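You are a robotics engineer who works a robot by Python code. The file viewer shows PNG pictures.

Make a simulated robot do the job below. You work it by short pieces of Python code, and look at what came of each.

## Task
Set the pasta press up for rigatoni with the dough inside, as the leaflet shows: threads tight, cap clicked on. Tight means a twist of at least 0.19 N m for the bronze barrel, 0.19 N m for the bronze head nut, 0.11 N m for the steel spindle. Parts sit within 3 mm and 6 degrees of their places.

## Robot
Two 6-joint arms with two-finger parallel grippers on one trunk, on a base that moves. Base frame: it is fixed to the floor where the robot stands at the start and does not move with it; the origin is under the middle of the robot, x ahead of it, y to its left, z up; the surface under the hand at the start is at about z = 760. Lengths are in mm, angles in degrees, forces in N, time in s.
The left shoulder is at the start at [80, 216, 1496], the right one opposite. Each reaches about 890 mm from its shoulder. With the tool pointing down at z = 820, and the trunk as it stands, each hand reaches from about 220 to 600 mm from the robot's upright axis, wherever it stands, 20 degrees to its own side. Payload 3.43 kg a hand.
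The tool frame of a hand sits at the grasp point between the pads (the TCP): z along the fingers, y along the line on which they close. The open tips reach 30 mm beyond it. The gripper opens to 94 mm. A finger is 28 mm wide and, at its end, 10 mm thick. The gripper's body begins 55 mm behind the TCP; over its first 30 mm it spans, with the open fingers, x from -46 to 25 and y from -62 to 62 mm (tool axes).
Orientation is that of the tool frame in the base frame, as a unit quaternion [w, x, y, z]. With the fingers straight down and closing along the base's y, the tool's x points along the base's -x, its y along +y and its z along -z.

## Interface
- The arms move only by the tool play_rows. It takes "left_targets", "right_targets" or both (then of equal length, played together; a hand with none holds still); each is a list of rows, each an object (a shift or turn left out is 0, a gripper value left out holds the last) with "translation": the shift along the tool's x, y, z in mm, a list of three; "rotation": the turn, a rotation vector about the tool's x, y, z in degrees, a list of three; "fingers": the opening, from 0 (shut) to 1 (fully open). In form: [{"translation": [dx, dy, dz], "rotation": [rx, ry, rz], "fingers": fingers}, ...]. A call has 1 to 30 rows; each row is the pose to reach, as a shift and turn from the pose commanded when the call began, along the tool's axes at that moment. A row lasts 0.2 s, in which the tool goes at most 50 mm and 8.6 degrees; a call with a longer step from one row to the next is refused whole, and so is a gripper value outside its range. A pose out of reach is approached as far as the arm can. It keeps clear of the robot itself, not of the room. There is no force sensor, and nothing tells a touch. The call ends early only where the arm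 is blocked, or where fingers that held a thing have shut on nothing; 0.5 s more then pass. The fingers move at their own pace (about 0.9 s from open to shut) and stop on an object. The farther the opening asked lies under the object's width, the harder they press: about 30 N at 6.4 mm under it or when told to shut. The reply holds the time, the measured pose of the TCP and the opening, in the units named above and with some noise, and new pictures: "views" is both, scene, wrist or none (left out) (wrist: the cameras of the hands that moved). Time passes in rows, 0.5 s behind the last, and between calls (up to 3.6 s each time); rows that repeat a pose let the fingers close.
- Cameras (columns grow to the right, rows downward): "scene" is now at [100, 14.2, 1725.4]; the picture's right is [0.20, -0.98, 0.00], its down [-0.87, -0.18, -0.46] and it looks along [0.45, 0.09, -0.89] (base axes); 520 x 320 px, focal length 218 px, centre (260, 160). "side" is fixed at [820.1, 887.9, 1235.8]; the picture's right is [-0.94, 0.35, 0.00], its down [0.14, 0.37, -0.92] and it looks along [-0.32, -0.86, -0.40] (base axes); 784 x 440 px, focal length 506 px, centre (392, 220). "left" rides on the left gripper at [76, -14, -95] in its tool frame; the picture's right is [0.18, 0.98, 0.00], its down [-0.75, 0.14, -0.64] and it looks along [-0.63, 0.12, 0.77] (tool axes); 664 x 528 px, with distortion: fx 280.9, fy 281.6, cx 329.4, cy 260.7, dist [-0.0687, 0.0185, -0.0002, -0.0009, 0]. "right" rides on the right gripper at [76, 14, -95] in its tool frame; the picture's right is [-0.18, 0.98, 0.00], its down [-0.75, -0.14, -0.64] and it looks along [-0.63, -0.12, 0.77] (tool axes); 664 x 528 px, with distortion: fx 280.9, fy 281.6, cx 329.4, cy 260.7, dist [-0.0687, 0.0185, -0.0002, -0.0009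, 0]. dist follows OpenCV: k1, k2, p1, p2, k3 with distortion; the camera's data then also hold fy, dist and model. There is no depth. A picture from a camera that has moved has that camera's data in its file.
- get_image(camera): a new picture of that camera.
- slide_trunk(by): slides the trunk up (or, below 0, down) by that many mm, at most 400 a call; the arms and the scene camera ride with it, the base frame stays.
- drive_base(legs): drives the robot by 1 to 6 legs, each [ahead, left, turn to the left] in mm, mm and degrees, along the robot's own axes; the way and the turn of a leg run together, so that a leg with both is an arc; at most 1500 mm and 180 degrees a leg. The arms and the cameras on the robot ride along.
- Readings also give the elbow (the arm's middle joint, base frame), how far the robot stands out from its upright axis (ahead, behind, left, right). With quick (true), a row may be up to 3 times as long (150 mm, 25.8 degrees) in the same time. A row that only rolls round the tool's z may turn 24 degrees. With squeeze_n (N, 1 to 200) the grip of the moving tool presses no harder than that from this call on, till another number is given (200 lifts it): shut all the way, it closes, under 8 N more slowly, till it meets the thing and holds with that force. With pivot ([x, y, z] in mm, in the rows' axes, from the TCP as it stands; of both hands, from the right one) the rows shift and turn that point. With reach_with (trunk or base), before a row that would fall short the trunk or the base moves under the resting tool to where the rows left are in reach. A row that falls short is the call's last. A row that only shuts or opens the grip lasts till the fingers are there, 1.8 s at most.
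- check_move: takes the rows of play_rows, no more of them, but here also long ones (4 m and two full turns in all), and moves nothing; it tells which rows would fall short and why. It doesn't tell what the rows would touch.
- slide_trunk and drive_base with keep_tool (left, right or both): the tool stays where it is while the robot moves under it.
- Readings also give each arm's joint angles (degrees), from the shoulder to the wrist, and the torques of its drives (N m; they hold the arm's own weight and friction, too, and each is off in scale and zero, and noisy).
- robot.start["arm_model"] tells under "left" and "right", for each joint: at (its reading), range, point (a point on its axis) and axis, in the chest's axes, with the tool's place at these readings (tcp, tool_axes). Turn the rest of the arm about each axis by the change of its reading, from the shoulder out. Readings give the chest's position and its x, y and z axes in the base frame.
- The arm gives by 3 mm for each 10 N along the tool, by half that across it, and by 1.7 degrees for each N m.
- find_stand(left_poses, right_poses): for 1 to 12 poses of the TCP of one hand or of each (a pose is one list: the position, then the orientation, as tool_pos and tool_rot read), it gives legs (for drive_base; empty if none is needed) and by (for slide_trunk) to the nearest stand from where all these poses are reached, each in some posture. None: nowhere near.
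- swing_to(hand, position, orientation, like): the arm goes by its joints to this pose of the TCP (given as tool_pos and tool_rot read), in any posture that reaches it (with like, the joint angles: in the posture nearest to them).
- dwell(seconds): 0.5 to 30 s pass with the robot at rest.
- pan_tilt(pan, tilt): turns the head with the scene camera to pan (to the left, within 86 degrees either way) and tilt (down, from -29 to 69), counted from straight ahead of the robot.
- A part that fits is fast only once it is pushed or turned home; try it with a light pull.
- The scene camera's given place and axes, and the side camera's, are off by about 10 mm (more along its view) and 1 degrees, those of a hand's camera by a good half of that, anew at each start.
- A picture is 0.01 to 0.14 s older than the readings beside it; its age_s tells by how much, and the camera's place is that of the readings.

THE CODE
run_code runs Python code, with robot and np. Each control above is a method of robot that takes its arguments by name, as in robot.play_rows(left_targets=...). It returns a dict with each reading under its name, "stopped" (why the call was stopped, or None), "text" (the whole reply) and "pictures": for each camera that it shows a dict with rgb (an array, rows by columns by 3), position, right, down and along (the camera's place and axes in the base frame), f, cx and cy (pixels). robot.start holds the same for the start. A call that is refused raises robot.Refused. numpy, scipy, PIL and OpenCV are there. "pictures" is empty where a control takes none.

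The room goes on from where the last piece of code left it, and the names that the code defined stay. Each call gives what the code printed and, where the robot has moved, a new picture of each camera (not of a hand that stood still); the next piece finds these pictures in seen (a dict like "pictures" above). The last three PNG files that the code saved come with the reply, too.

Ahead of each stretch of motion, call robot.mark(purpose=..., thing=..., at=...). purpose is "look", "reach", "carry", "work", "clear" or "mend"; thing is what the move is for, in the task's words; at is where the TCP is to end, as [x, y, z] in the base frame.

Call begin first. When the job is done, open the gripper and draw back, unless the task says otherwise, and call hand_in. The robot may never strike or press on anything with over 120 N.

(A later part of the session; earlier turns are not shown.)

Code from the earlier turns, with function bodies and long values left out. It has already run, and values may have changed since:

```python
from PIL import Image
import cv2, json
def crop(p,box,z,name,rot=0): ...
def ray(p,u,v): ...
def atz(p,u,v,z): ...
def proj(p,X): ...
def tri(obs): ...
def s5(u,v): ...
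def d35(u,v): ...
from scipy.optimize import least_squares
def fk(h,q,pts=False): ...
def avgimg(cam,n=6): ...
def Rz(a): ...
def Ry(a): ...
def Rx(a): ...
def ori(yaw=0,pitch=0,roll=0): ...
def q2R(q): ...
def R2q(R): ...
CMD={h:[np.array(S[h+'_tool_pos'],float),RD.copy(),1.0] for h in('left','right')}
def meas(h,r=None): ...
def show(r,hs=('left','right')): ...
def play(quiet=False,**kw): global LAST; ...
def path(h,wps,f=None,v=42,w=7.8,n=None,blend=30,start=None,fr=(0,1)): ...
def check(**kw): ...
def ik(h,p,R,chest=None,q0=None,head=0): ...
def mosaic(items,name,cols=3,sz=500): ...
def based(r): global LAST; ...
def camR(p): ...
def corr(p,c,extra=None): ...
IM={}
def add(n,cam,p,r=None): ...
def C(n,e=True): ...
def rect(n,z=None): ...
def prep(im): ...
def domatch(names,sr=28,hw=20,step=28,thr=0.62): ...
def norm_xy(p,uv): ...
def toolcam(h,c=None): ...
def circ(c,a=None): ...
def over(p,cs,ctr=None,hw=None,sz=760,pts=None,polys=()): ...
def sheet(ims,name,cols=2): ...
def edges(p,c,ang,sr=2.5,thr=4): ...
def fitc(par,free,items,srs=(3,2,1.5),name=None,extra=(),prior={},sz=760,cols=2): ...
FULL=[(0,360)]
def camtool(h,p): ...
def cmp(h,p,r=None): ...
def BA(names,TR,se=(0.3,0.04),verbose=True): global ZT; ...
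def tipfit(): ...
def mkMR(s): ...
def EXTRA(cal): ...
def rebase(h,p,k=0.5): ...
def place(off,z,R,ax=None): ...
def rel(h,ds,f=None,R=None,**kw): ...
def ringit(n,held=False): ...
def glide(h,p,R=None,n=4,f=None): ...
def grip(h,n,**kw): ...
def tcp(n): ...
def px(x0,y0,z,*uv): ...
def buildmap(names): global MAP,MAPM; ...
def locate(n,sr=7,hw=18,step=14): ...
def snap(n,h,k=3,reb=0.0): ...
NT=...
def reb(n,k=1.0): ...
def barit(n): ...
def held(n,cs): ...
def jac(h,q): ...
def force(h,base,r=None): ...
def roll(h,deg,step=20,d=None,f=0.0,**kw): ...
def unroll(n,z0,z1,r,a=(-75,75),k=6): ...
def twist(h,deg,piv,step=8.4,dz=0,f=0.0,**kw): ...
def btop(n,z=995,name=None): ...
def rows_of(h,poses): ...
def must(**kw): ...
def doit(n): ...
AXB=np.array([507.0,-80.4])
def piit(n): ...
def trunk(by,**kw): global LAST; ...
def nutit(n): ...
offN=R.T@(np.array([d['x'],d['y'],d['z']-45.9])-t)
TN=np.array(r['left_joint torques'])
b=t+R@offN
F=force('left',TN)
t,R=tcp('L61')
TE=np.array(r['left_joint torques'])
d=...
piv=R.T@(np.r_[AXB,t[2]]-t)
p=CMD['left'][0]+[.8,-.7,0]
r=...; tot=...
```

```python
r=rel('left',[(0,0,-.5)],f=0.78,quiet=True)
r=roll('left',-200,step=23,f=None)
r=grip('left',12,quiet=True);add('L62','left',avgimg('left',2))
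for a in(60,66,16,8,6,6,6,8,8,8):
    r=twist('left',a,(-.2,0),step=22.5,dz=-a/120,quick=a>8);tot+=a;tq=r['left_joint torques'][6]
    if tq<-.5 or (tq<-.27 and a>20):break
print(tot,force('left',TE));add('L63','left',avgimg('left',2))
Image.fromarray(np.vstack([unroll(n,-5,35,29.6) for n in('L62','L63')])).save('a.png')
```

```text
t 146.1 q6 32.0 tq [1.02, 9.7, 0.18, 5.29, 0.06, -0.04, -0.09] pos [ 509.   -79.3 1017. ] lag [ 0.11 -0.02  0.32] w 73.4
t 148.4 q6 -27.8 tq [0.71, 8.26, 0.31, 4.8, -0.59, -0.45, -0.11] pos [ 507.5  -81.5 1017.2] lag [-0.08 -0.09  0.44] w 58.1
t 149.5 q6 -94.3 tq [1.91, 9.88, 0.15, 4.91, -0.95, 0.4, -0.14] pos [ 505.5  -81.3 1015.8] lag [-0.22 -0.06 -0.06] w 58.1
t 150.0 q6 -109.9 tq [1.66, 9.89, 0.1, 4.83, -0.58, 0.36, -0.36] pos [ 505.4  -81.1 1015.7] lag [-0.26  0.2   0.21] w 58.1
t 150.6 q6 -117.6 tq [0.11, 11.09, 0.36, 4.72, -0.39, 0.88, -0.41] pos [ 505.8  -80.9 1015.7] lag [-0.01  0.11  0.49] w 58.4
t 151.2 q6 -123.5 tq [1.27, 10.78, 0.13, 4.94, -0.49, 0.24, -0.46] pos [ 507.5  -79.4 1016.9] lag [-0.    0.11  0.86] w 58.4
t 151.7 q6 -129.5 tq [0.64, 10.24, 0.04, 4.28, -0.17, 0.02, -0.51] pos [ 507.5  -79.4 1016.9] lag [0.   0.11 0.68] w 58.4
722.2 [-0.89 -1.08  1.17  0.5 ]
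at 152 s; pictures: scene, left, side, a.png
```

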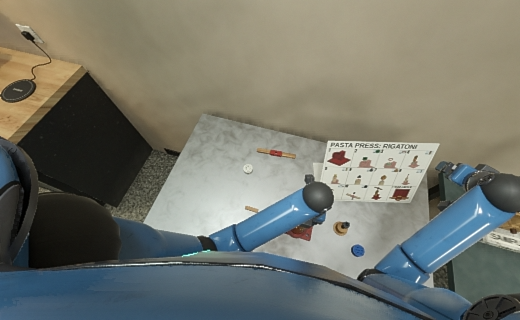

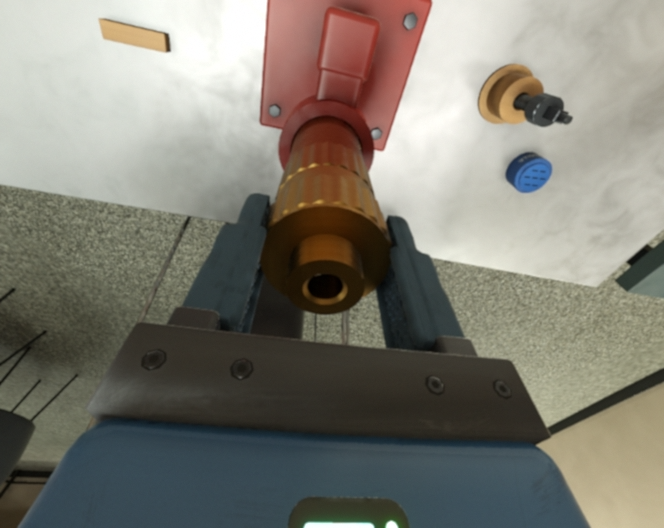

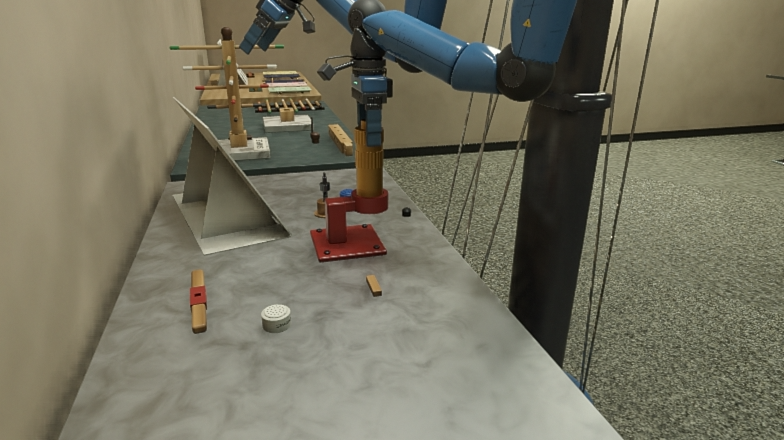

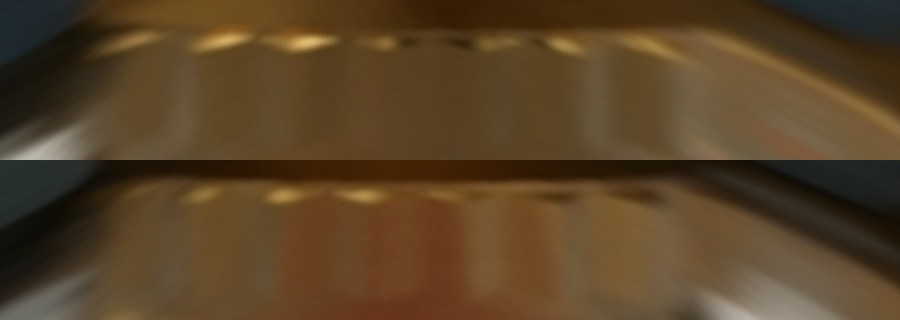

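```python
robot.mark(purpose='clear',thing='bronze head nut',at=[*AXB,1070])
p,R,_=CMD['left'];yaw=np.degrees(np.arctan2(-R[1,0],-R[0,0]));yaw=yaw-360 if yaw>0 else yaw;print(yaw)
pa=[(p,R,0.8)]+path('left',[(p+[0,0,24],None),(p+[0,0,56],ori(-54,8,yaw+54))],v=30,blend=5);must(left=pa)
r=play(left=pa);snap('L64','left');add('S13','side',avgimg('side',6))
NF=fitc(dict(NT,x=AXB[0],y=AXB[1],z=1030),['x','y','z'],[('L64','x,y,z,Rt',FULL),('L64','x,y,z-15.9,Rt',[(-60,60)]),('S13','x,y,z,Rt',[(90,270)])],name='a.png',srs=(4,3,2,1.5),extra=['x,y,z-45.9,29.4'])
def look(ns,X,mm,sz=500,cs=[],polys=()):
    o=[]
    for n in ns:
        p=C(n);u=proj(p,X)[0];hw=int(mm*p['f']/((np.array(X)-p['position'])@p['along']))+1;o.append(over(p,cs,u,hw,sz,polys=polys))
    return o
sheet(look(['L33','L61','L49','L38','R0','S13'],[562,-270,820],62,520),'b.png',3)
sheet(look(['L1','R1','S13','L11'],[870,50,770],60,620),'c.png',2)
```

```text
-183.99999999999994
every row is in reach
t 153.5 stopped: None chest [211.2, -0.1, 1507.8]
left [ 507.6  -81.1 1072.4] err [-0.73  0.6   0.15] rot err [0.1  0.   0.21] w 75.2 
  q [-54.0, 1.6, 0.0, 118.8, 0.0, -112.6, -130.0] tq [0.55, 9.57, 0.0, 4.35, 0.04, 0.12, -0.07]
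L64 located 314 e [ 0.32 -0.26 -0.66 -0.09 -0.09 -0.15] res 0.09
true tcp [ 507.    -81.06 1072.89] -cmd [-1.34  0.64  0.64] [ 0.1  -0.03  0.1 ]
{'x': 506.02, 'y': -80.81, 'z': 1028.99} [(95, 0.24), (36, 0.16), (46, 0.42)]
at 154 s; pictures: scene, left, side, a.png, b.png, c.png
```

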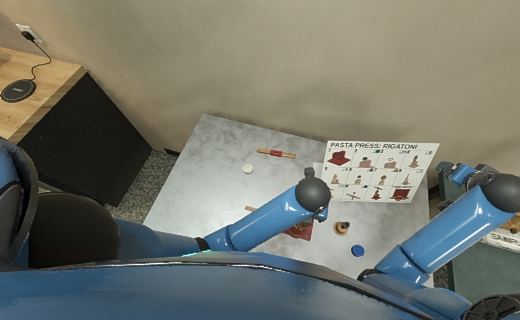

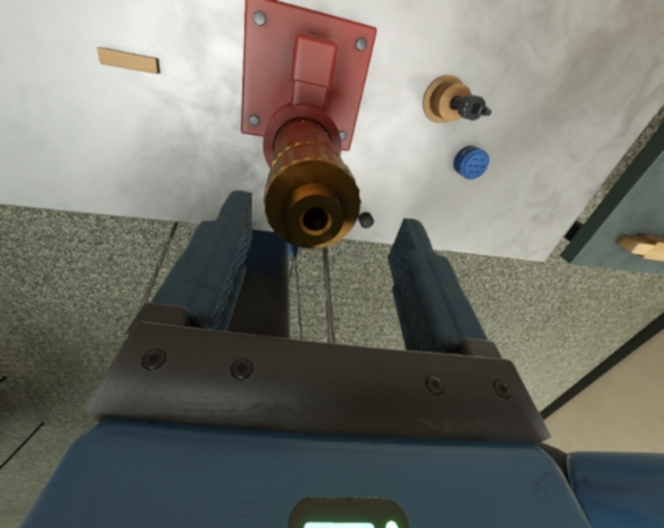

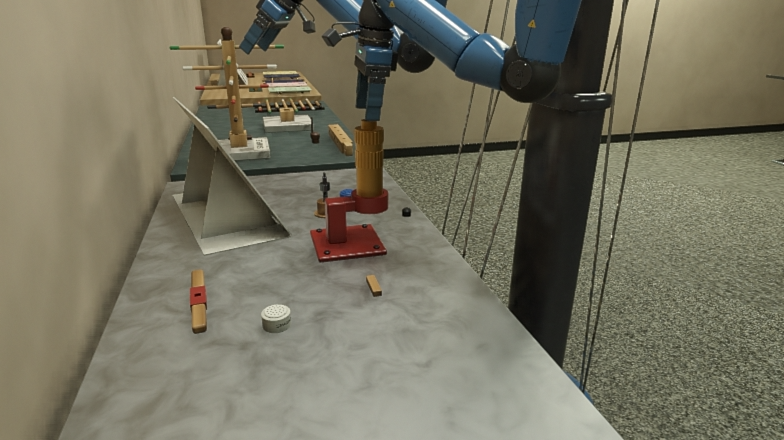

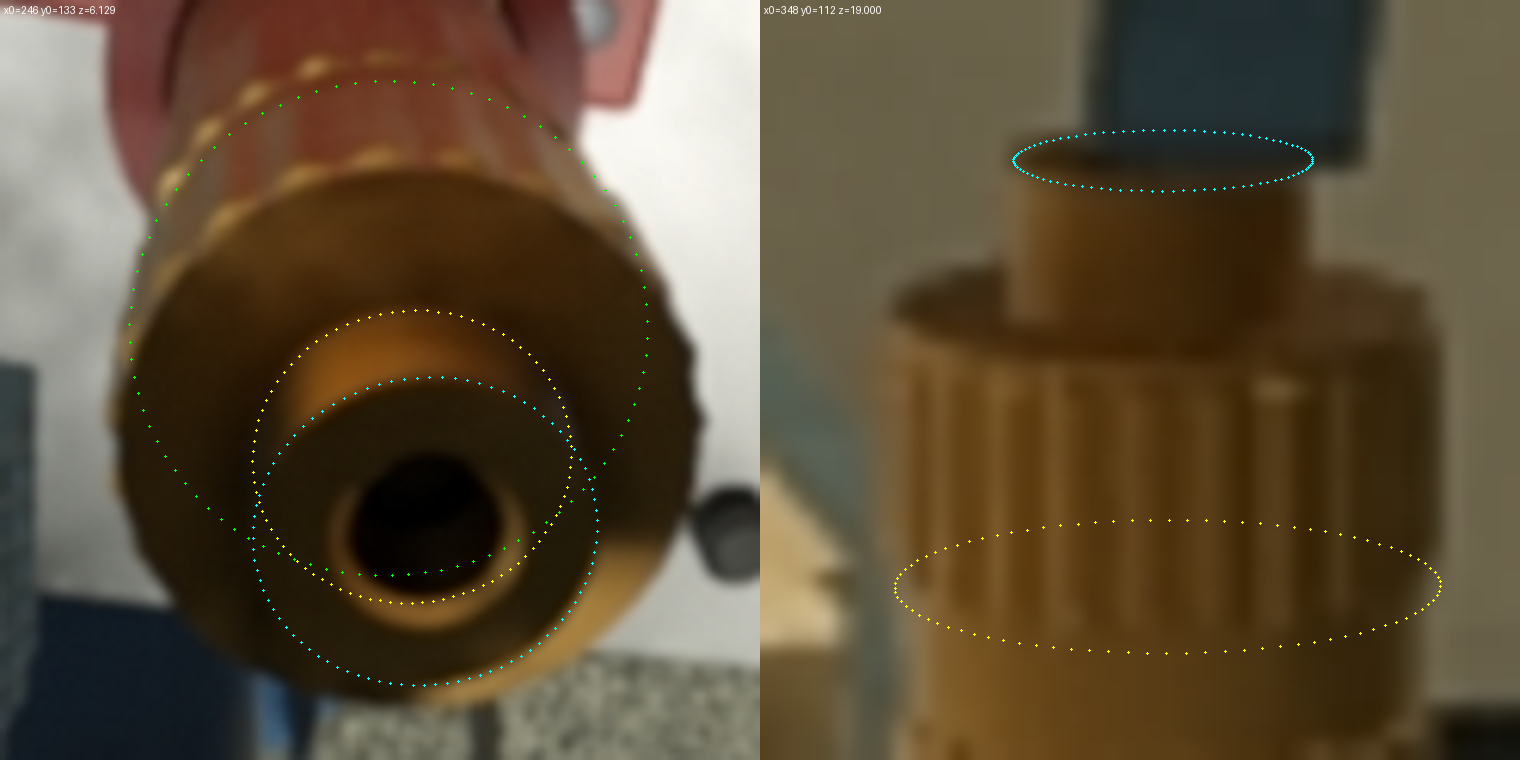

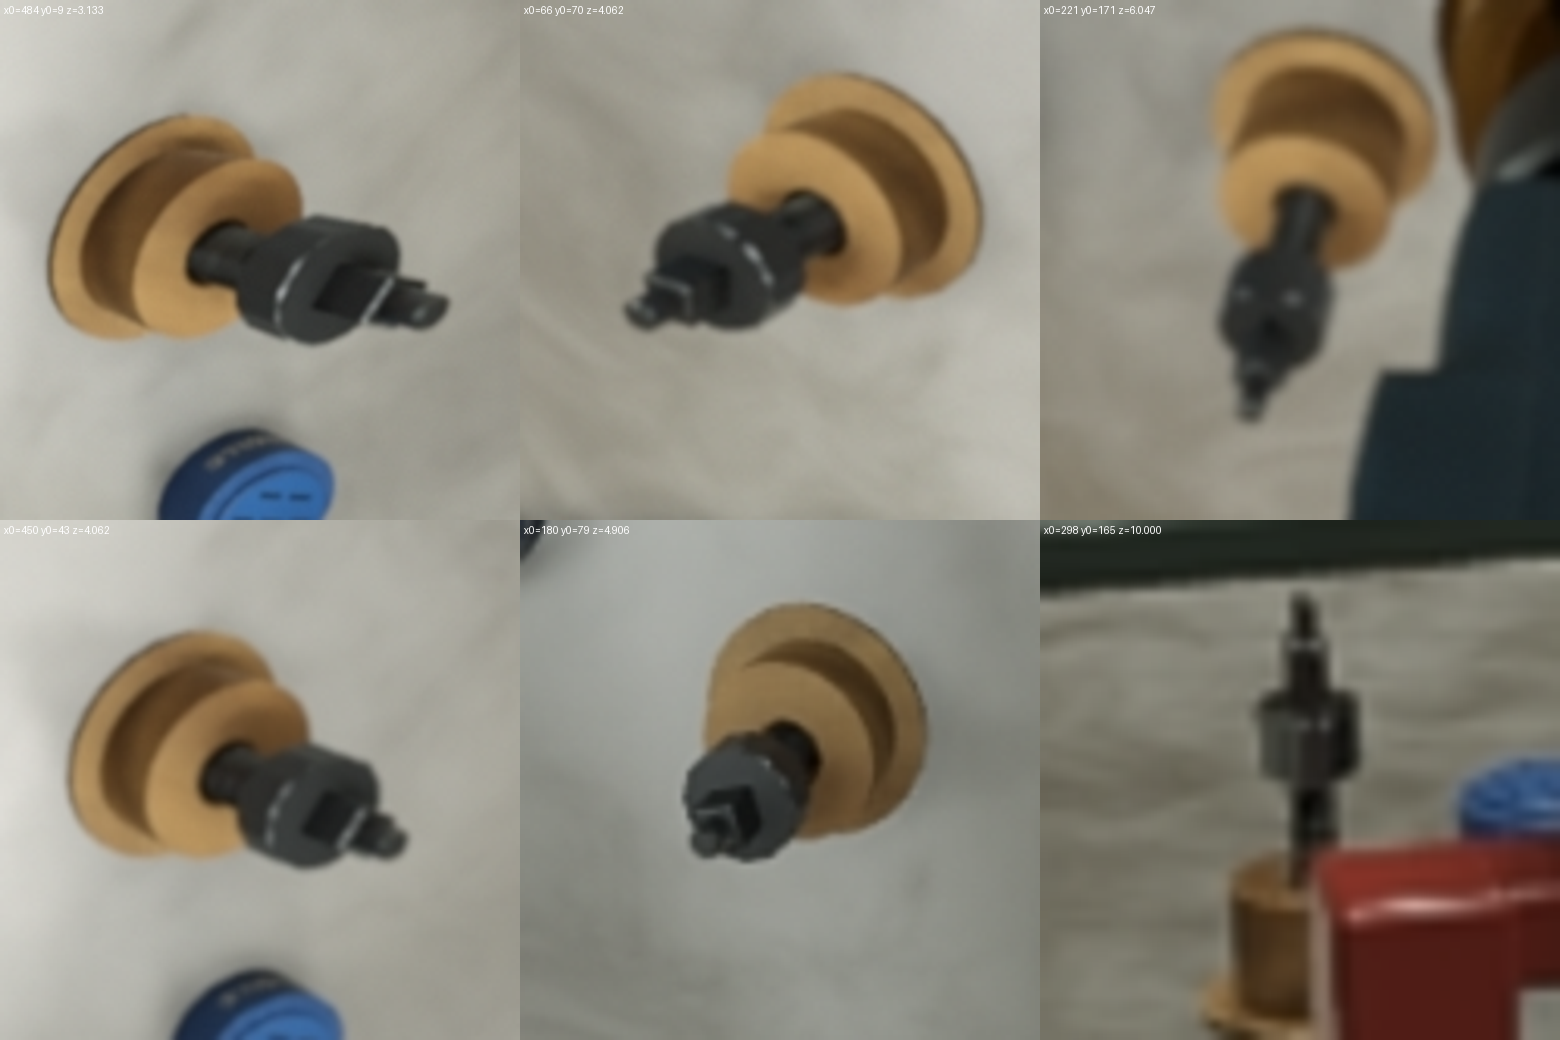

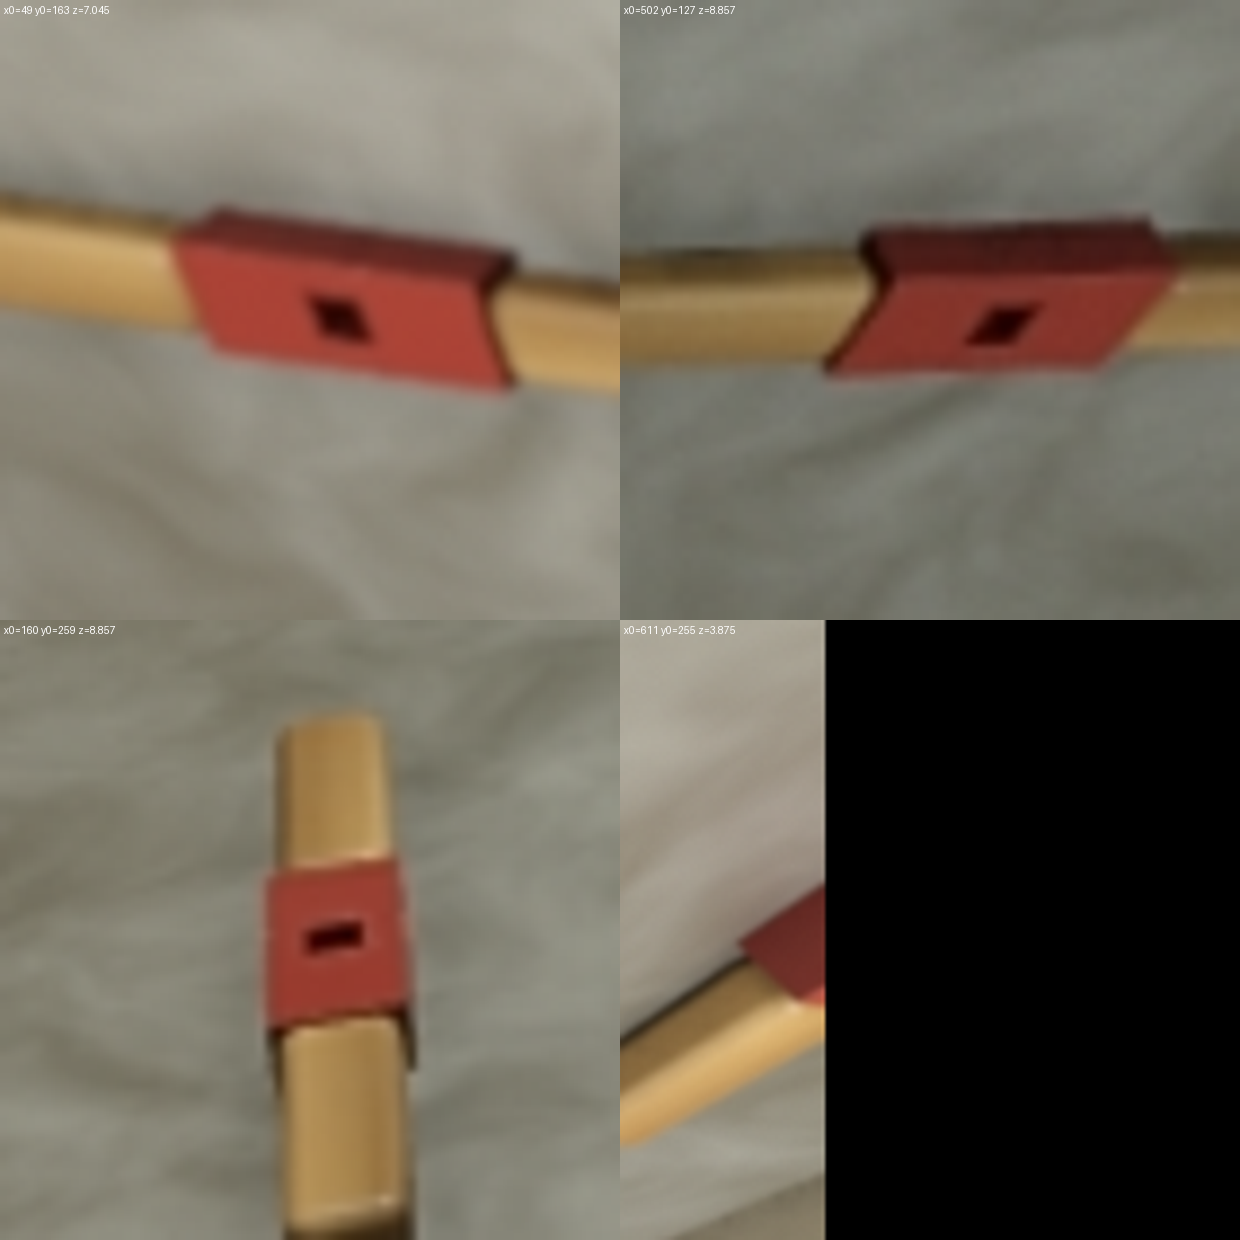

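```python
def P_(n,x0,y0,z,u,v):return (C(n),*px(x0,y0,z,u,v)[0])
print('pin top',tri([P_('L33',484,9,3.133,432,312),P_('L61',66,70,4.062,641-520,312),P_('L38',450,43,4.062,393,842-520),P_('R0',180,79,4.906,707-520,842-520),P_('S13',298,165,10,1302-1040,595-520)]))
print('sq top',tri([P_('L33',484,9,3.133,392,302),P_('L61',66,70,4.062,668-520,300),P_('L38',450,43,4.062,364,831-520),P_('R0',180,79,4.906,716-520,826-520),P_('S13',298,165,10,1304-1040,638-520)]))
print('knob top',tri([P_('L33',484,9,3.133,340,286),P_('L61',66,70,4.062,714-520,276),P_('L38',450,43,4.062,322,812-520),P_('R0',180,79,4.906,738-520,803-520),P_('S13',298,165,10,1308-1040,705-520)]))
print('holder top',tri([P_('L33',484,9,3.133,218,249),P_('L61',66,70,4.062,814-520,218),P_('L38',450,43,4.062,227,769-520),P_('L49',221,171,6.047,1305-1040,206)]))
hc=[tri([P_('L1',49,163,7.045,*a),P_('R1',502,127,8.857,b[0]-620,b[1]),P_('S13',160,259,8.857,c[0],c[1]-620)]) for a,b,c in[((171,238),(893,281),(399,859)),((478,291),(1180,266),(412,1004)),((509,393),(1103,369),(268,1027)),((217,350),(831,378),(266,877)),((340,319),(1003,325),(335,937))]]
for x in hc:print(x)
HC=np.array([x[0] for x in hc]);v=HC[1]+HC[2]-HC[0]-HC[3];print('handle dir',np.degrees(np.arctan2(v[1],v[0])),np.linalg.norm(v)/2,np.linalg.norm(HC[2]+HC[3]-HC[0]-HC[1])/2)
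def top(n,c,z,mm=20,k=16):
    g=np.arange(-mm,mm,1/k)+.5/k;A,B=np.meshgrid(g,g,indexing='ij');uv=proj(C(n),np.stack([c[0]-A.ravel(),c[1]-B.ravel(),np.full(A.size,z)],1)).reshape(*A.shape,2).astype(np.float32)
    return cv2.remap(IM[n]['p']['rgb'],uv[...,0],uv[...,1],cv2.INTER_CUBIC)
Image.fromarray(np.hstack([top(n,(555,-85),771,100,4) for n in('L64','R0')])).save('a.png')
```

```text
pin top (array([ 560.45, -275.13,  867.25]), [0.6, 1.1, 0.7, 0.7, 0.7])
sq top (array([ 560.45, -275.64,  856.49]), [0.3, 0.2, 0.6, 0.7, 0.4])
knob top (array([ 560.49, -275.63,  839.44]), [1.0, 0.1, 0.8, 0.9, 0.1])
holder top (array([ 561.22, -277.53,  790.47]), [0.6, 0.4, 0.7, 0.3])
(array([854.62,  28.9 , 773.72]), [0.5, 0.5, 0.1])
(array([854.21,  88.72, 774.1 ]), [1.2, 0.7, 0.8])
(array([879.41,  89.02, 774.96]), [0.2, 0.4, 0.2])
(array([879.65,  29.75, 774.87]), [0.4, 0.3, 0.1])
(array([866.83,  58.83, 774.95]), [0.1, 0.1, 0.1])
handle dir 90.31488450889084 59.5406570201182 25.144169434907624
at 154 s; pictures: a.png
```

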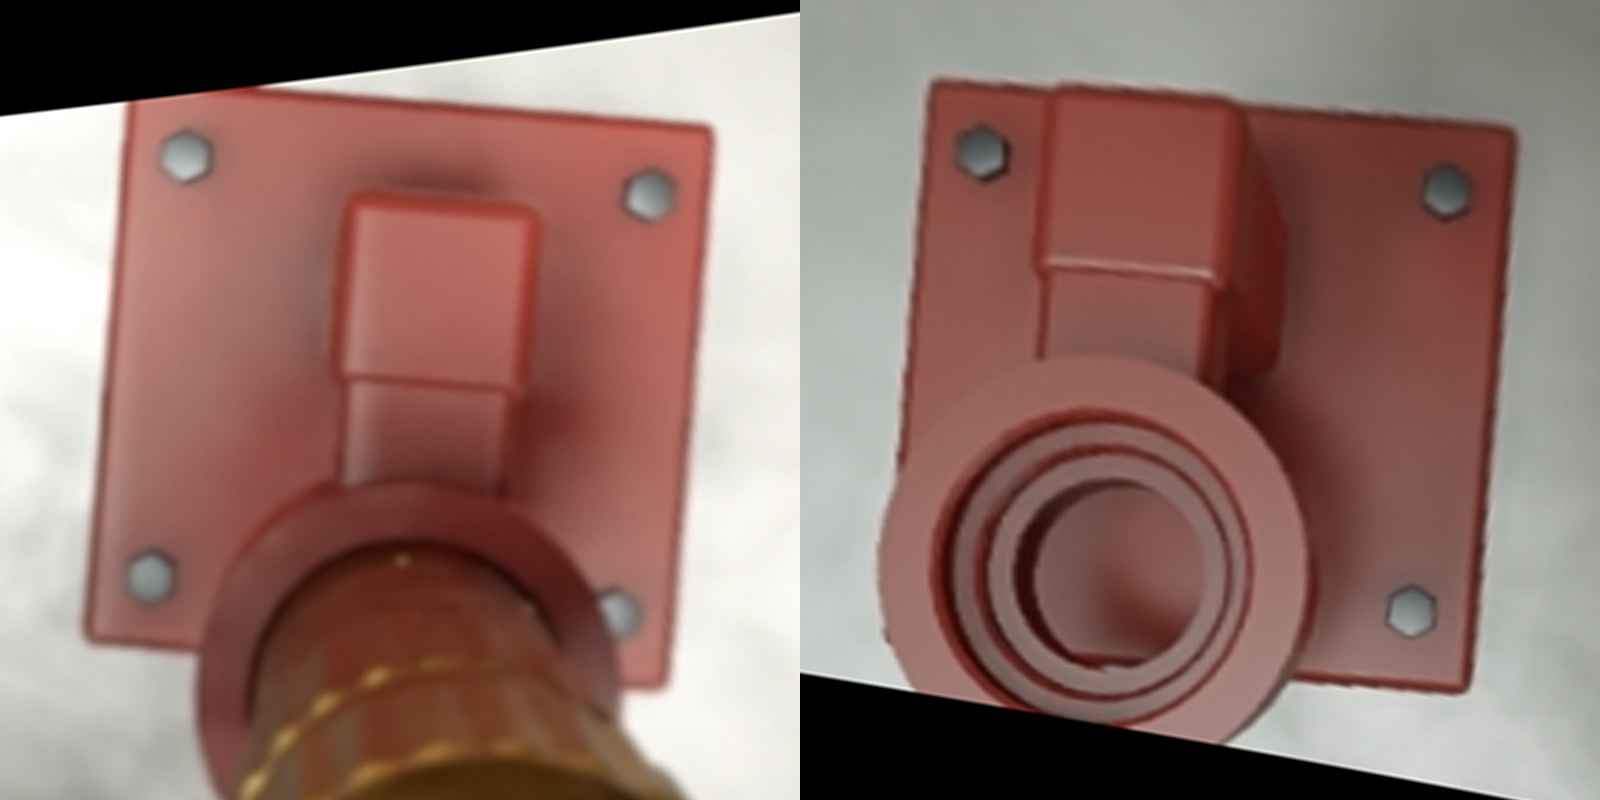

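```python
reb('L64',.8);HD=np.array([866.9,59.0]);Rh=ori(-89.7);gh=np.r_[HD,793.5]
robot.mark(purpose='reach',thing='handle',at=list(gh))
pa=path('left',[((570,-58,1072),ori(-45,7,-122)),(gh+[0,0,260],Rh)],v=44,f=0.5,blend=20,fr=(.3,1));print(len(pa),ik('left',gh,Rh,chest=[211,0,1288],q0=[-15,40,0,50,0,-90,-70]));must(left=pa)
r=play(left=pa);r=trunk(-220);snap('L65','left')
def rectp(x,y,z,a,l,w):
    c,s=np.cos(np.radians(a)),np.sin(np.radians(a));return np.array([(x+c*u*l/2-s*v*w/2,y+s*u*l/2+c*v*w/2,z) for u,v in((1,1),(-1,1),(-1,-1),(1,-1))])
def ledges(p,A,B,ts,sr):
    u=proj(p,A+(B-A)*ts[:,None]);t=proj(p,A+(B-A)*(ts[:,None]+.01))-u;t/=np.linalg.norm(t,axis=1)[:,None];n=np.c_[t[:,1],-t[:,0]]
    s=np.arange(-sr-.5,sr+.51,.125);P=u[:,None]+s[None,:,None]*n[:,None];f=cv2.GaussianBlur(p['rgb'].astype(np.float32),(0,0),.5)
    I=cv2.remap(f,P[...,0].astype(np.float32),P[...,1].astype(np.float32),cv2.INTER_CUBIC);G=np.linalg.norm(I[:,8:]-I[:,:-8],axis=2);k=G.argmax(1);ok=(k>0)&(k<G.shape[1]-1)&(G.max(1)>3)
    return ts[ok],(u+s[4:-4][k][:,None]*n)[ok],n[ok]
def fitp(par,free,items,srs=(3,2,1.5),name=None,sz=760,cols=2,polys=(),cs=()):
    "items: (image,'x,y,z,a,l,w',sides); side i runs from corner i to i+1"
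    par=dict(par);PS={n:C(n) for n,_,_ in items};L=[(n,e,i) for n,e,ss in items for i in ss]
    for sr in srs:
        E=[]
        for n,e,i in L:q=rectp(*eval(e,{},par));E.append(ledges(PS[n],q[i],q[(i+1)%4],np.linspace(.2,.8,15),sr))
        def f(x,parts=False):
            pp=dict(par,**dict(zip(free,x)));o=[]
            for (n,e,i),(ts,u,nn) in zip(L,E):
                q=rectp(*eval(e,{},pp));o.append(((proj(PS[n],q[i]+(q[(i+1)%4]-q[i])*ts[:,None])-u)*nn).sum(1) if len(ts) else np.zeros(0))
            return o if parts else np.concatenate(o)
        s=least_squares(f,[par[k] for k in free],loss='cauchy',f_scale=.25*sr);par.update(zip(free,map(float,s.x)))
    print({k:round(par[k],2) for k in free},[(len(o),round(float(np.median(abs(o))),2) if len(o) else 0) for o in f(s.x,True)])
    if name:sheet([over(p,[eval(e,{},par) for e in cs],sz=sz,polys=[rectp(*eval(e,{},par)) for e in list(dict.fromkeys([e for n,e,_ in items if n==k]))+list(polys)]) for k,p in PS.items()],name,cols)
    return par
HH=fitp(dict(x=HD[0],y=HD[1],z=775,a=90.3,l=60,w=25.5,s=10.5),['x','y','z','a','l','w','s'],[(n,e,range(4)) for n in('L65','L1','R1','S13') for e in('x,y,z,a,l,w','x,y,z,a,s,s')],name='a.png',sz=600)
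```

```text
14 (array([-15.2 ,  45.19,   0.  ,  40.5 ,   0.01, -85.71, -74.5 ]), 0.0)
every row is in reach
t 156.9 stopped: None chest [211.4, -0.2, 1507.8]
left [ 866.1   61.2 1051.8] err [-0.8  2.2 -1.7] rot err [-0.    0.16  0.02] w 47.3 
  q [-15.2, 44.0, 0.0, 50.0, 0.0, -94.0, -74.7] tq [0.24, 21.71, 0.03, 5.24, -0.1, 0.09, -0.07]
t 160.0 stopped: None chest [211.2, -0.0, 1287.9]
left [866.8  60.4 833.5] err [-0.1  1.4 -0.1] rot err [-0.   -0.   -0.06] w 47.3 
  q [-15.2, 44.0, 0.0, 50.1, 0.0, -94.1, -74.7] tq [0.67, 21.15, 0.28, 5.16, -0.08, 0.08, -0.05]
right [ 666.2 -479.1  945.7] err [-1.3 -0.1  5.5] rot err [ 0.06 -0.07  0.15] w 94.2 
  q [37.4, 3.5, 0.0, 126.2, 4.8, -89.9, -5.7] tq [-0.2, 9.11, 0.74, 6.34, 0.04, 0.83, -0.13]
[-619.0, 221.0]
L65 located 78 e [-0.57  1.88 -0.25 -0.03 -0.04  0.01] res 0.35
true tcp [866.08  61.32 835.08] -cmd [-0.82  2.32  1.48] [ 0.06 -0.01 -0.13]
{'x': 867.0, 'y': 58.84, 'z': 774.65, 'a': 90.25, 'l': 60.59, 'w': 25.89, 's': 10.42} [(15, 0.12), (14, 0.68), (15, 0.15), (15, 0.25), (15, 0.11), (15, 0.1), (15, 0.13), (15, 0.21), (15, 0.26), (15, 0.18), (15, 0.14), (13, 1.18), (15, 0.24), (15, 0.12), (15, 0.14), (15, 0.38), (15, 0.02), (15, 0.95), (15, 0.14), (15, 0.12), (15, 0.36), (15, 0.09), (15, 0.11), (15, 0.09), (15, 0.25), (15, 0.11), (15, 0.12), (15, 0.79), (15, 0.13), (15, 0.11), (15, 0.0), (15, 0.36)]
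at 160 s; pictures: scene, right, left, side, a.png
```

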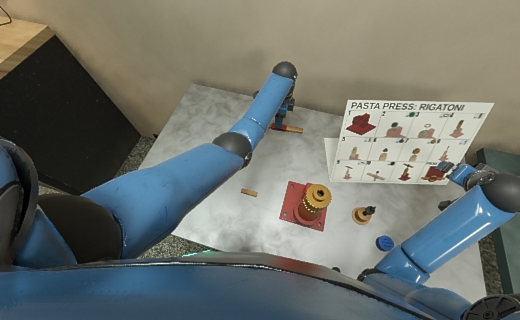

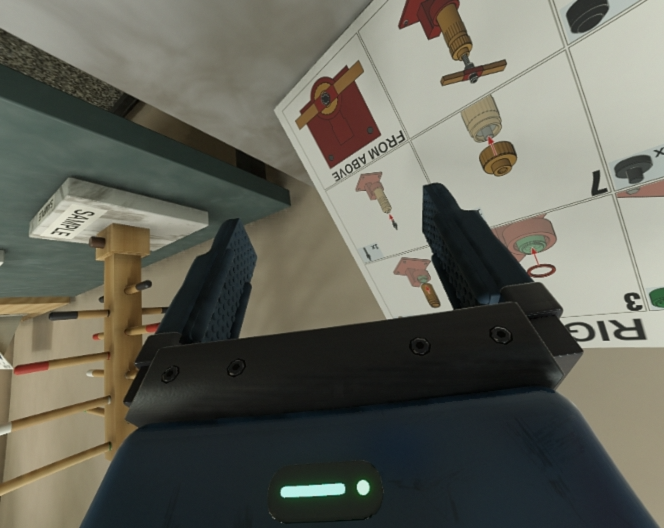

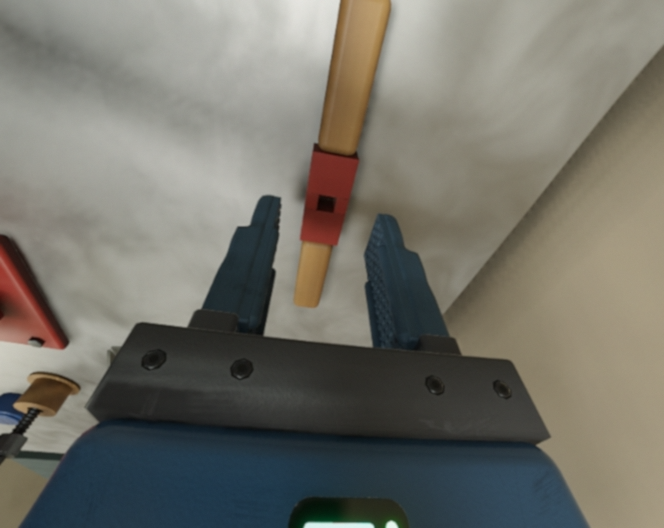

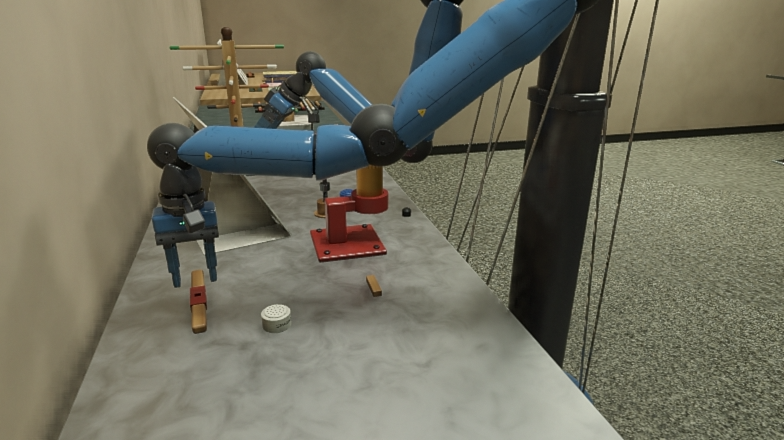

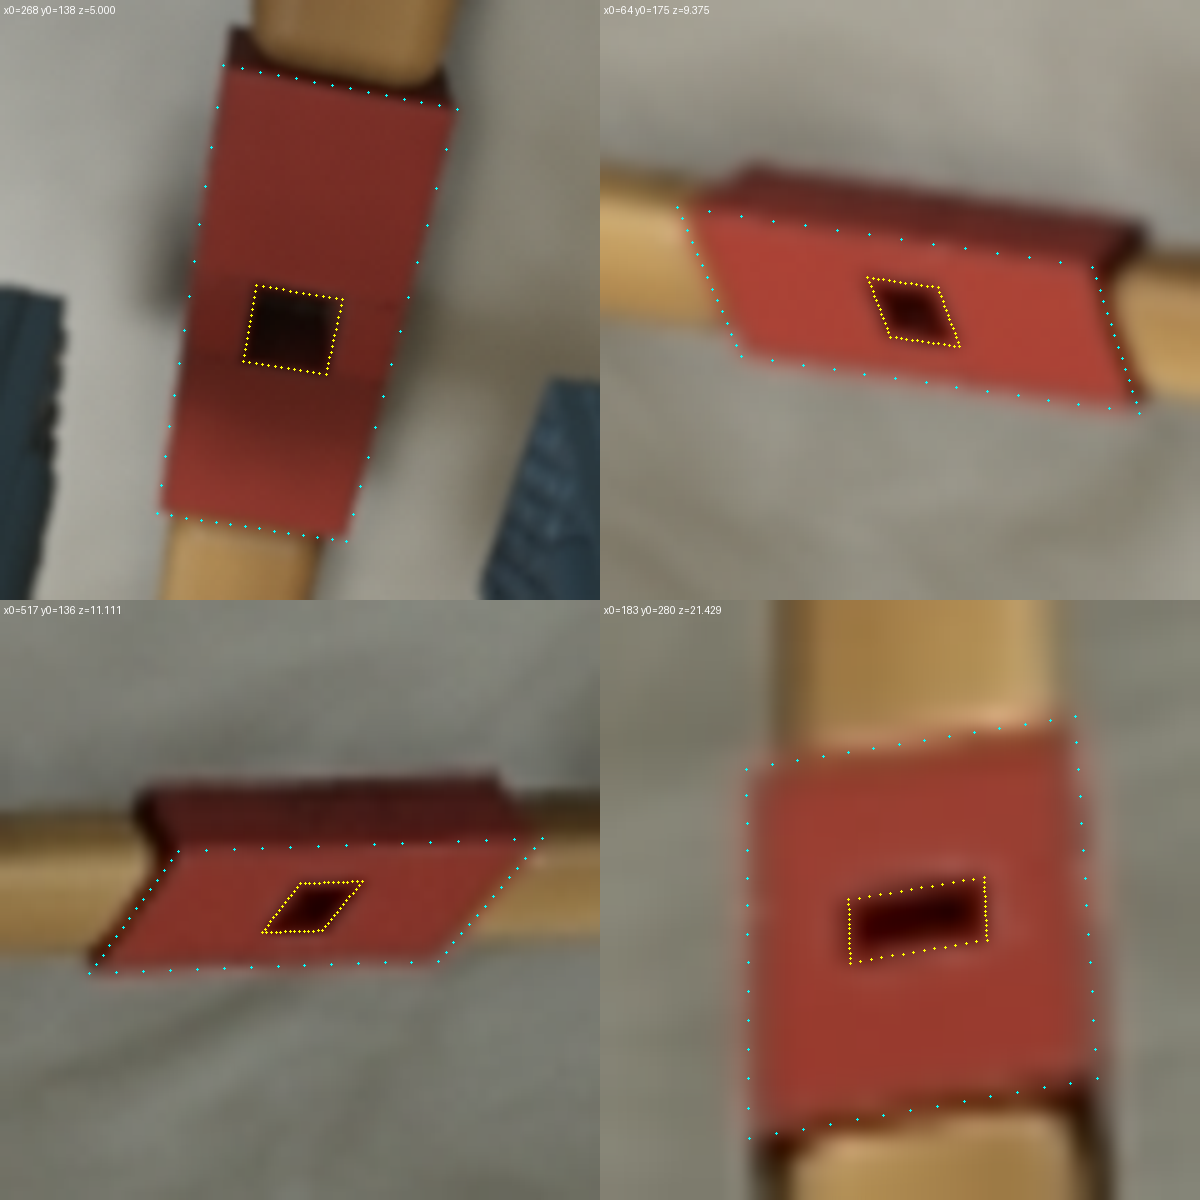

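```python
def hubit(n):return [(n,'x,y,z,a,l,w',range(4)),(n,'x,y,z,a,s,s',range(4))]
d=fitp(HH,['x','y','a'],hubit('L65'));reb('L65',.9);Rh=ori(d['a']-180);gh=np.array([d['x'],d['y'],794.])
r=play(left=glide('left',gh,Rh,4,0.42));snap('L66','left');t,R=tcp('L66')
d=fitp(d,['x','y','z','a'],hubit('L66'),srs=(5,3,2,1.5));o=R.T@(np.array([d['x'],d['y'],d['z']])-t);print(o)
u=proj(C('L66'),[d['x'],d['y']+20,d['z']])[0].astype(int);c=IM['L66']['p']['rgb'][u[1],u[0]].astype(int);assert abs(o[1])<2.5 and c[0]>1.5*c[1]
r=grip('left',20);assert 23<r['left_gripper_width']<27
robot.mark(purpose='carry',thing='handle',at=[545,150,1150])
r=trunk(220);add('L67','left',avgimg('left',3));t,R=tcp('L67')
d=fitp(dict(HH,x=t[0],y=t[1],z=t[2]-19,a=90.3),['x','y','z','a'],[('L67','x,y,z,a,l,w',(1,3)),('L67','x,y,z,a,s,s',range(4))],srs=(5,3,2,1.5),name='a.png');print(R.T@(np.array([d['x'],d['y'],d['z']])-t))
Image.fromarray(np.vstack([np.hstack([top(n,(560.5,-275.6),z,16,12) for n in('L33','L38','L61','R0')]) for z in(856.5,839.5)])).save('b.png')
```

```text
{'x': 867.01, 'y': 58.82, 'a': 90.29} [(15, 0.1), (13, 0.51), (15, 0.12), (15, 0.23), (15, 0.25), (15, 0.12), (15, 0.13), (15, 0.26)]
t 161.2 stopped: None chest [211.5, -0.1, 1287.8]
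left [866.8  59.3 790.7] err [-0.21  0.48 -3.3 ] rot err [0.16 0.16 0.36] w 39.2 
  q [-15.4, 45.8, 0.0, 39.2, 0.0, -85.1, -74.1] tq [0.5, 21.7, 0.24, 5.07, -0.06, 0.03, 0.03]
L66 located 39 e [-1.27  0.72 -0.47  0.07  0.05 -0.07] res 0.25
true tcp [866.13  59.84 793.07] -cmd [-0.88  1.01 -0.93] [0.09 0.15 0.36]
{'x': 866.86, 'y': 58.64, 'z': 774.68, 'a': 90.24} [(15, 0.23), (15, 0.28), (15, 0.25), (15, 0.08), (15, 0.14), (15, 0.08), (15, 0.08), (15, 0.13)]
[-1.23  0.76 18.38]
t 162.1 stopped: None chest [211.1, -0.1, 1287.9]
left [867.2  59.1 791. ] err [ 0.19  0.28 -3.  ] rot err [0.16 0.16 0.36] w 26.1 
  q [-15.4, 46.0, 0.0, 38.8, 0.0, -85.0, -74.1] tq [0.61, 21.01, -0.07, 4.77, -0.04, 0.14, -0.06]
t 165.5 stopped: None chest [211.9, 1.3, 1506.1]
left [ 868.4   58.2 1009.8] err [ 1.39 -0.62 -2.4 ] rot err [0.16 0.16 0.36] w 26.1 
  q [-15.4, 45.9, 0.0, 38.9, 0.0, -85.0, -74.1] tq [0.56, 22.2, 0.04, 5.49, 0.03, -0.07, -0.06]
right [ 666.2 -477.3 1163.6] err [-1.3  1.7  5.2] rot err [0.02 0.05 0.  ] w 94.2 
  q [37.4, 3.4, 0.0, 126.3, 4.8, -89.9, -5.7] tq [-0.25, 9.82, 0.63, 7.47, 0.13, 0.7, -0.16]
[-839.0, 1.0]
{'x': 867.53, 'y': 57.93, 'z': 993.36, 'a': 90.01} [(15, 0.28), (15, 0.1), (15, 0.13), (15, 0.08), (15, 0.23), (15, 0.78)]
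[-1.29  0.35 19.  ]
at 166 s; pictures: scene, right, left, side, a.png, b.png
```

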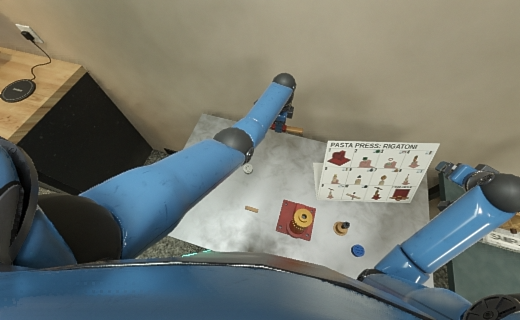

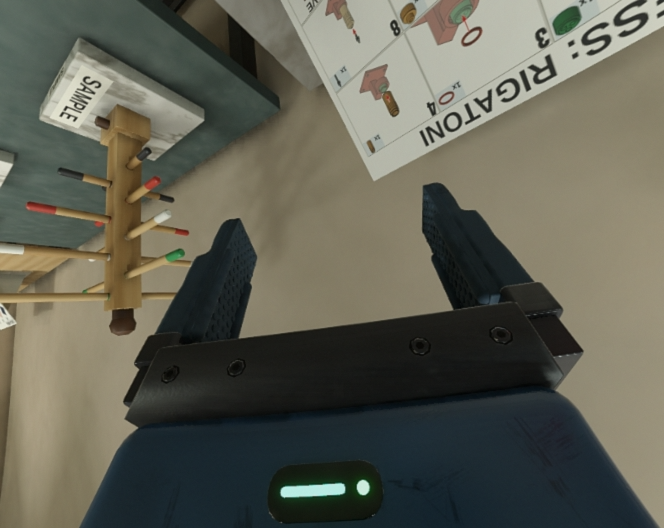

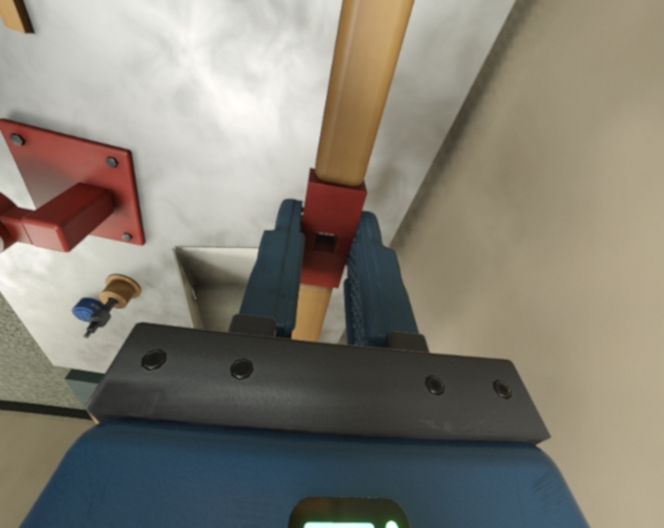

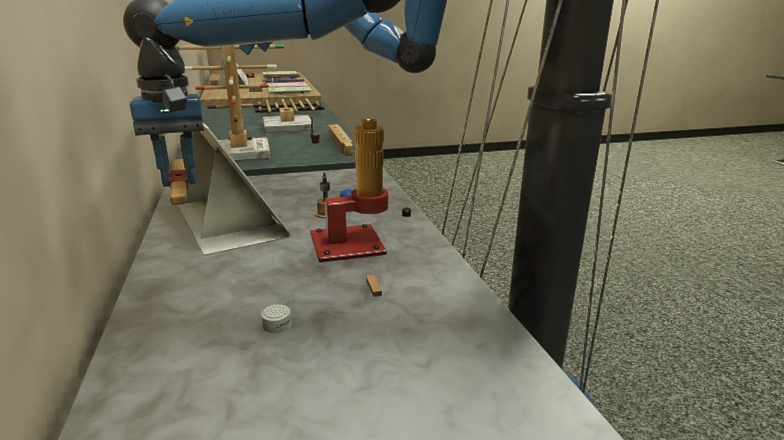

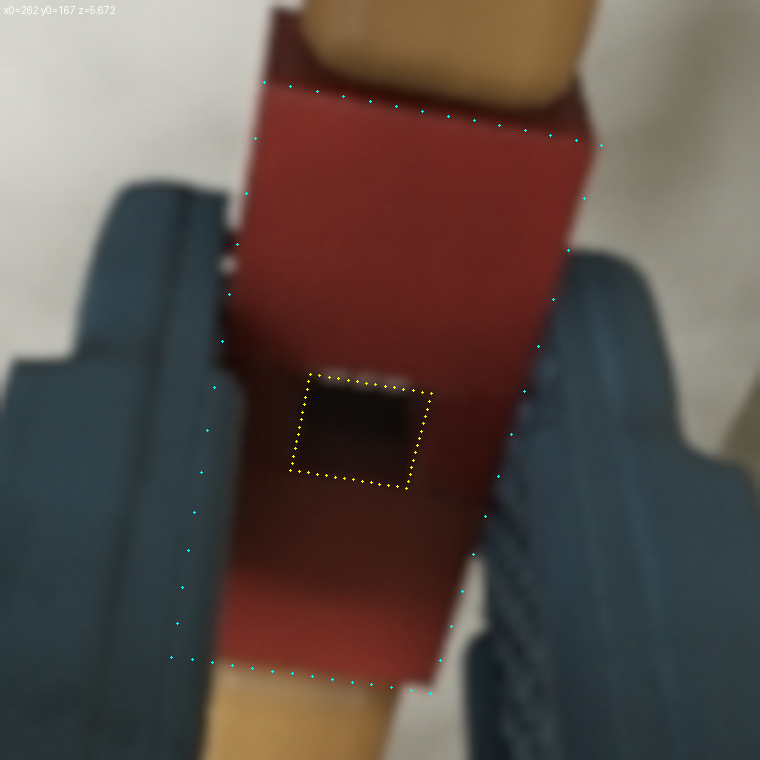

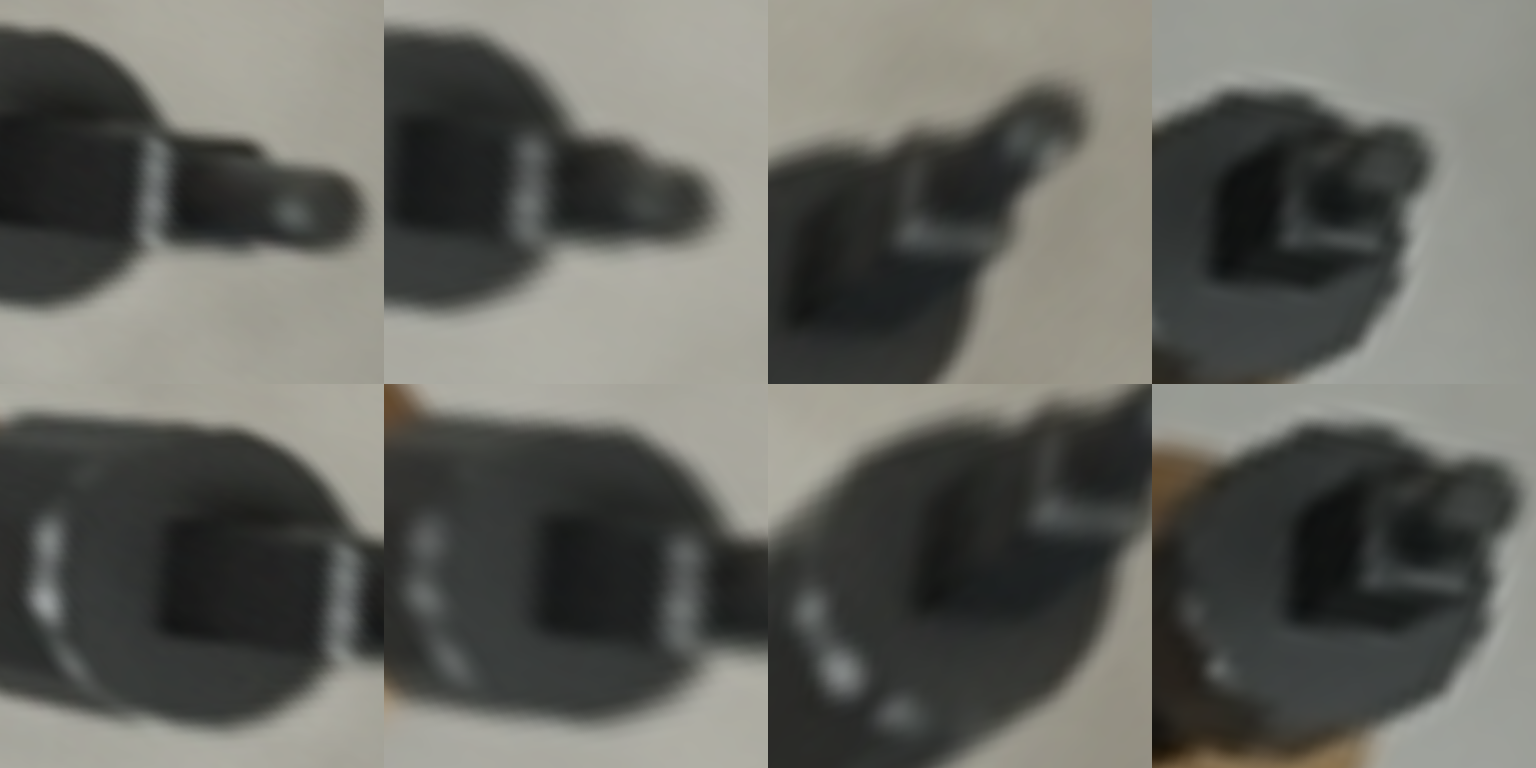

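```python
offH=np.array([-1.25,.3,18.7+15.8])
CMD['right'][0]=CMD['right'][0]+[-1.5,1.5,5.5]
SP=np.array([560.5,-275.7]);Rsp=ori(-4.7);gs=np.r_[SP,840.]
robot.mark(purpose='reach',thing='steel spindle',at=list(gs))
pr=path('right',[((590,-330,1040),ori(-12,10)),(gs+[0,0,125],Rsp),(gs+[0,0,75],None)],v=38,f=0.55,blend=22)
pl=path('left',[((880,240,1150),ori(-94.7))],n=len(pr));print(len(pr));must(right=pr+[(gs,Rsp,None)],left=pl+pl[-1:])
r=play(left=pl,right=pr);snap('R4','right');add('S14','side',avgimg('side',4))
SPC=lambda x,y,z:[(x,y,z+11,3.3),(x,y,z-17,12.5),(x,y,z-36,12.5)]
sheet(look(['R4'],[*SP,835],36,1100,cs=SPC(*SP,856.5),polys=[rectp(*SP,856.5,-4.7,10,10)]),'a.png')
```

```text
11
every row is in reach
t 168.9 stopped: None chest [211.7, 1.4, 1506.2]
left [ 879.6  243.7 1150.8] err [-0.4  3.7  0.8] rot err [-0.08  0.08  0.08] w 26.1 
  q [2.4, 44.4, 0.0, 67.0, 0.0, -111.4, -97.2] tq [0.54, 21.99, 0.04, 5.3, -0.08, 0.03, -0.07]
right [ 562.  -274.9  915.2] err [1.5 0.8 0.2] rot err [ 0.23 -0.01  0.11] w 52.0 
  q [12.9, -12.6, 0.0, 104.7, 0.2, -92.1, -8.1] tq [-0.13, 5.17, 0.15, 6.76, -0.02, 0.07, -0.18]
R4 located 297 e [-0.55 -0.89  0.08  0.07  0.04  0.06] res 0.06
true tcp [ 560.05 -275.15  915.4 ] -cmd [-0.45  0.55  0.4 ] [0.25 0.07 0.08]
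at 169 s; pictures: scene, right, left, side, a.png
```

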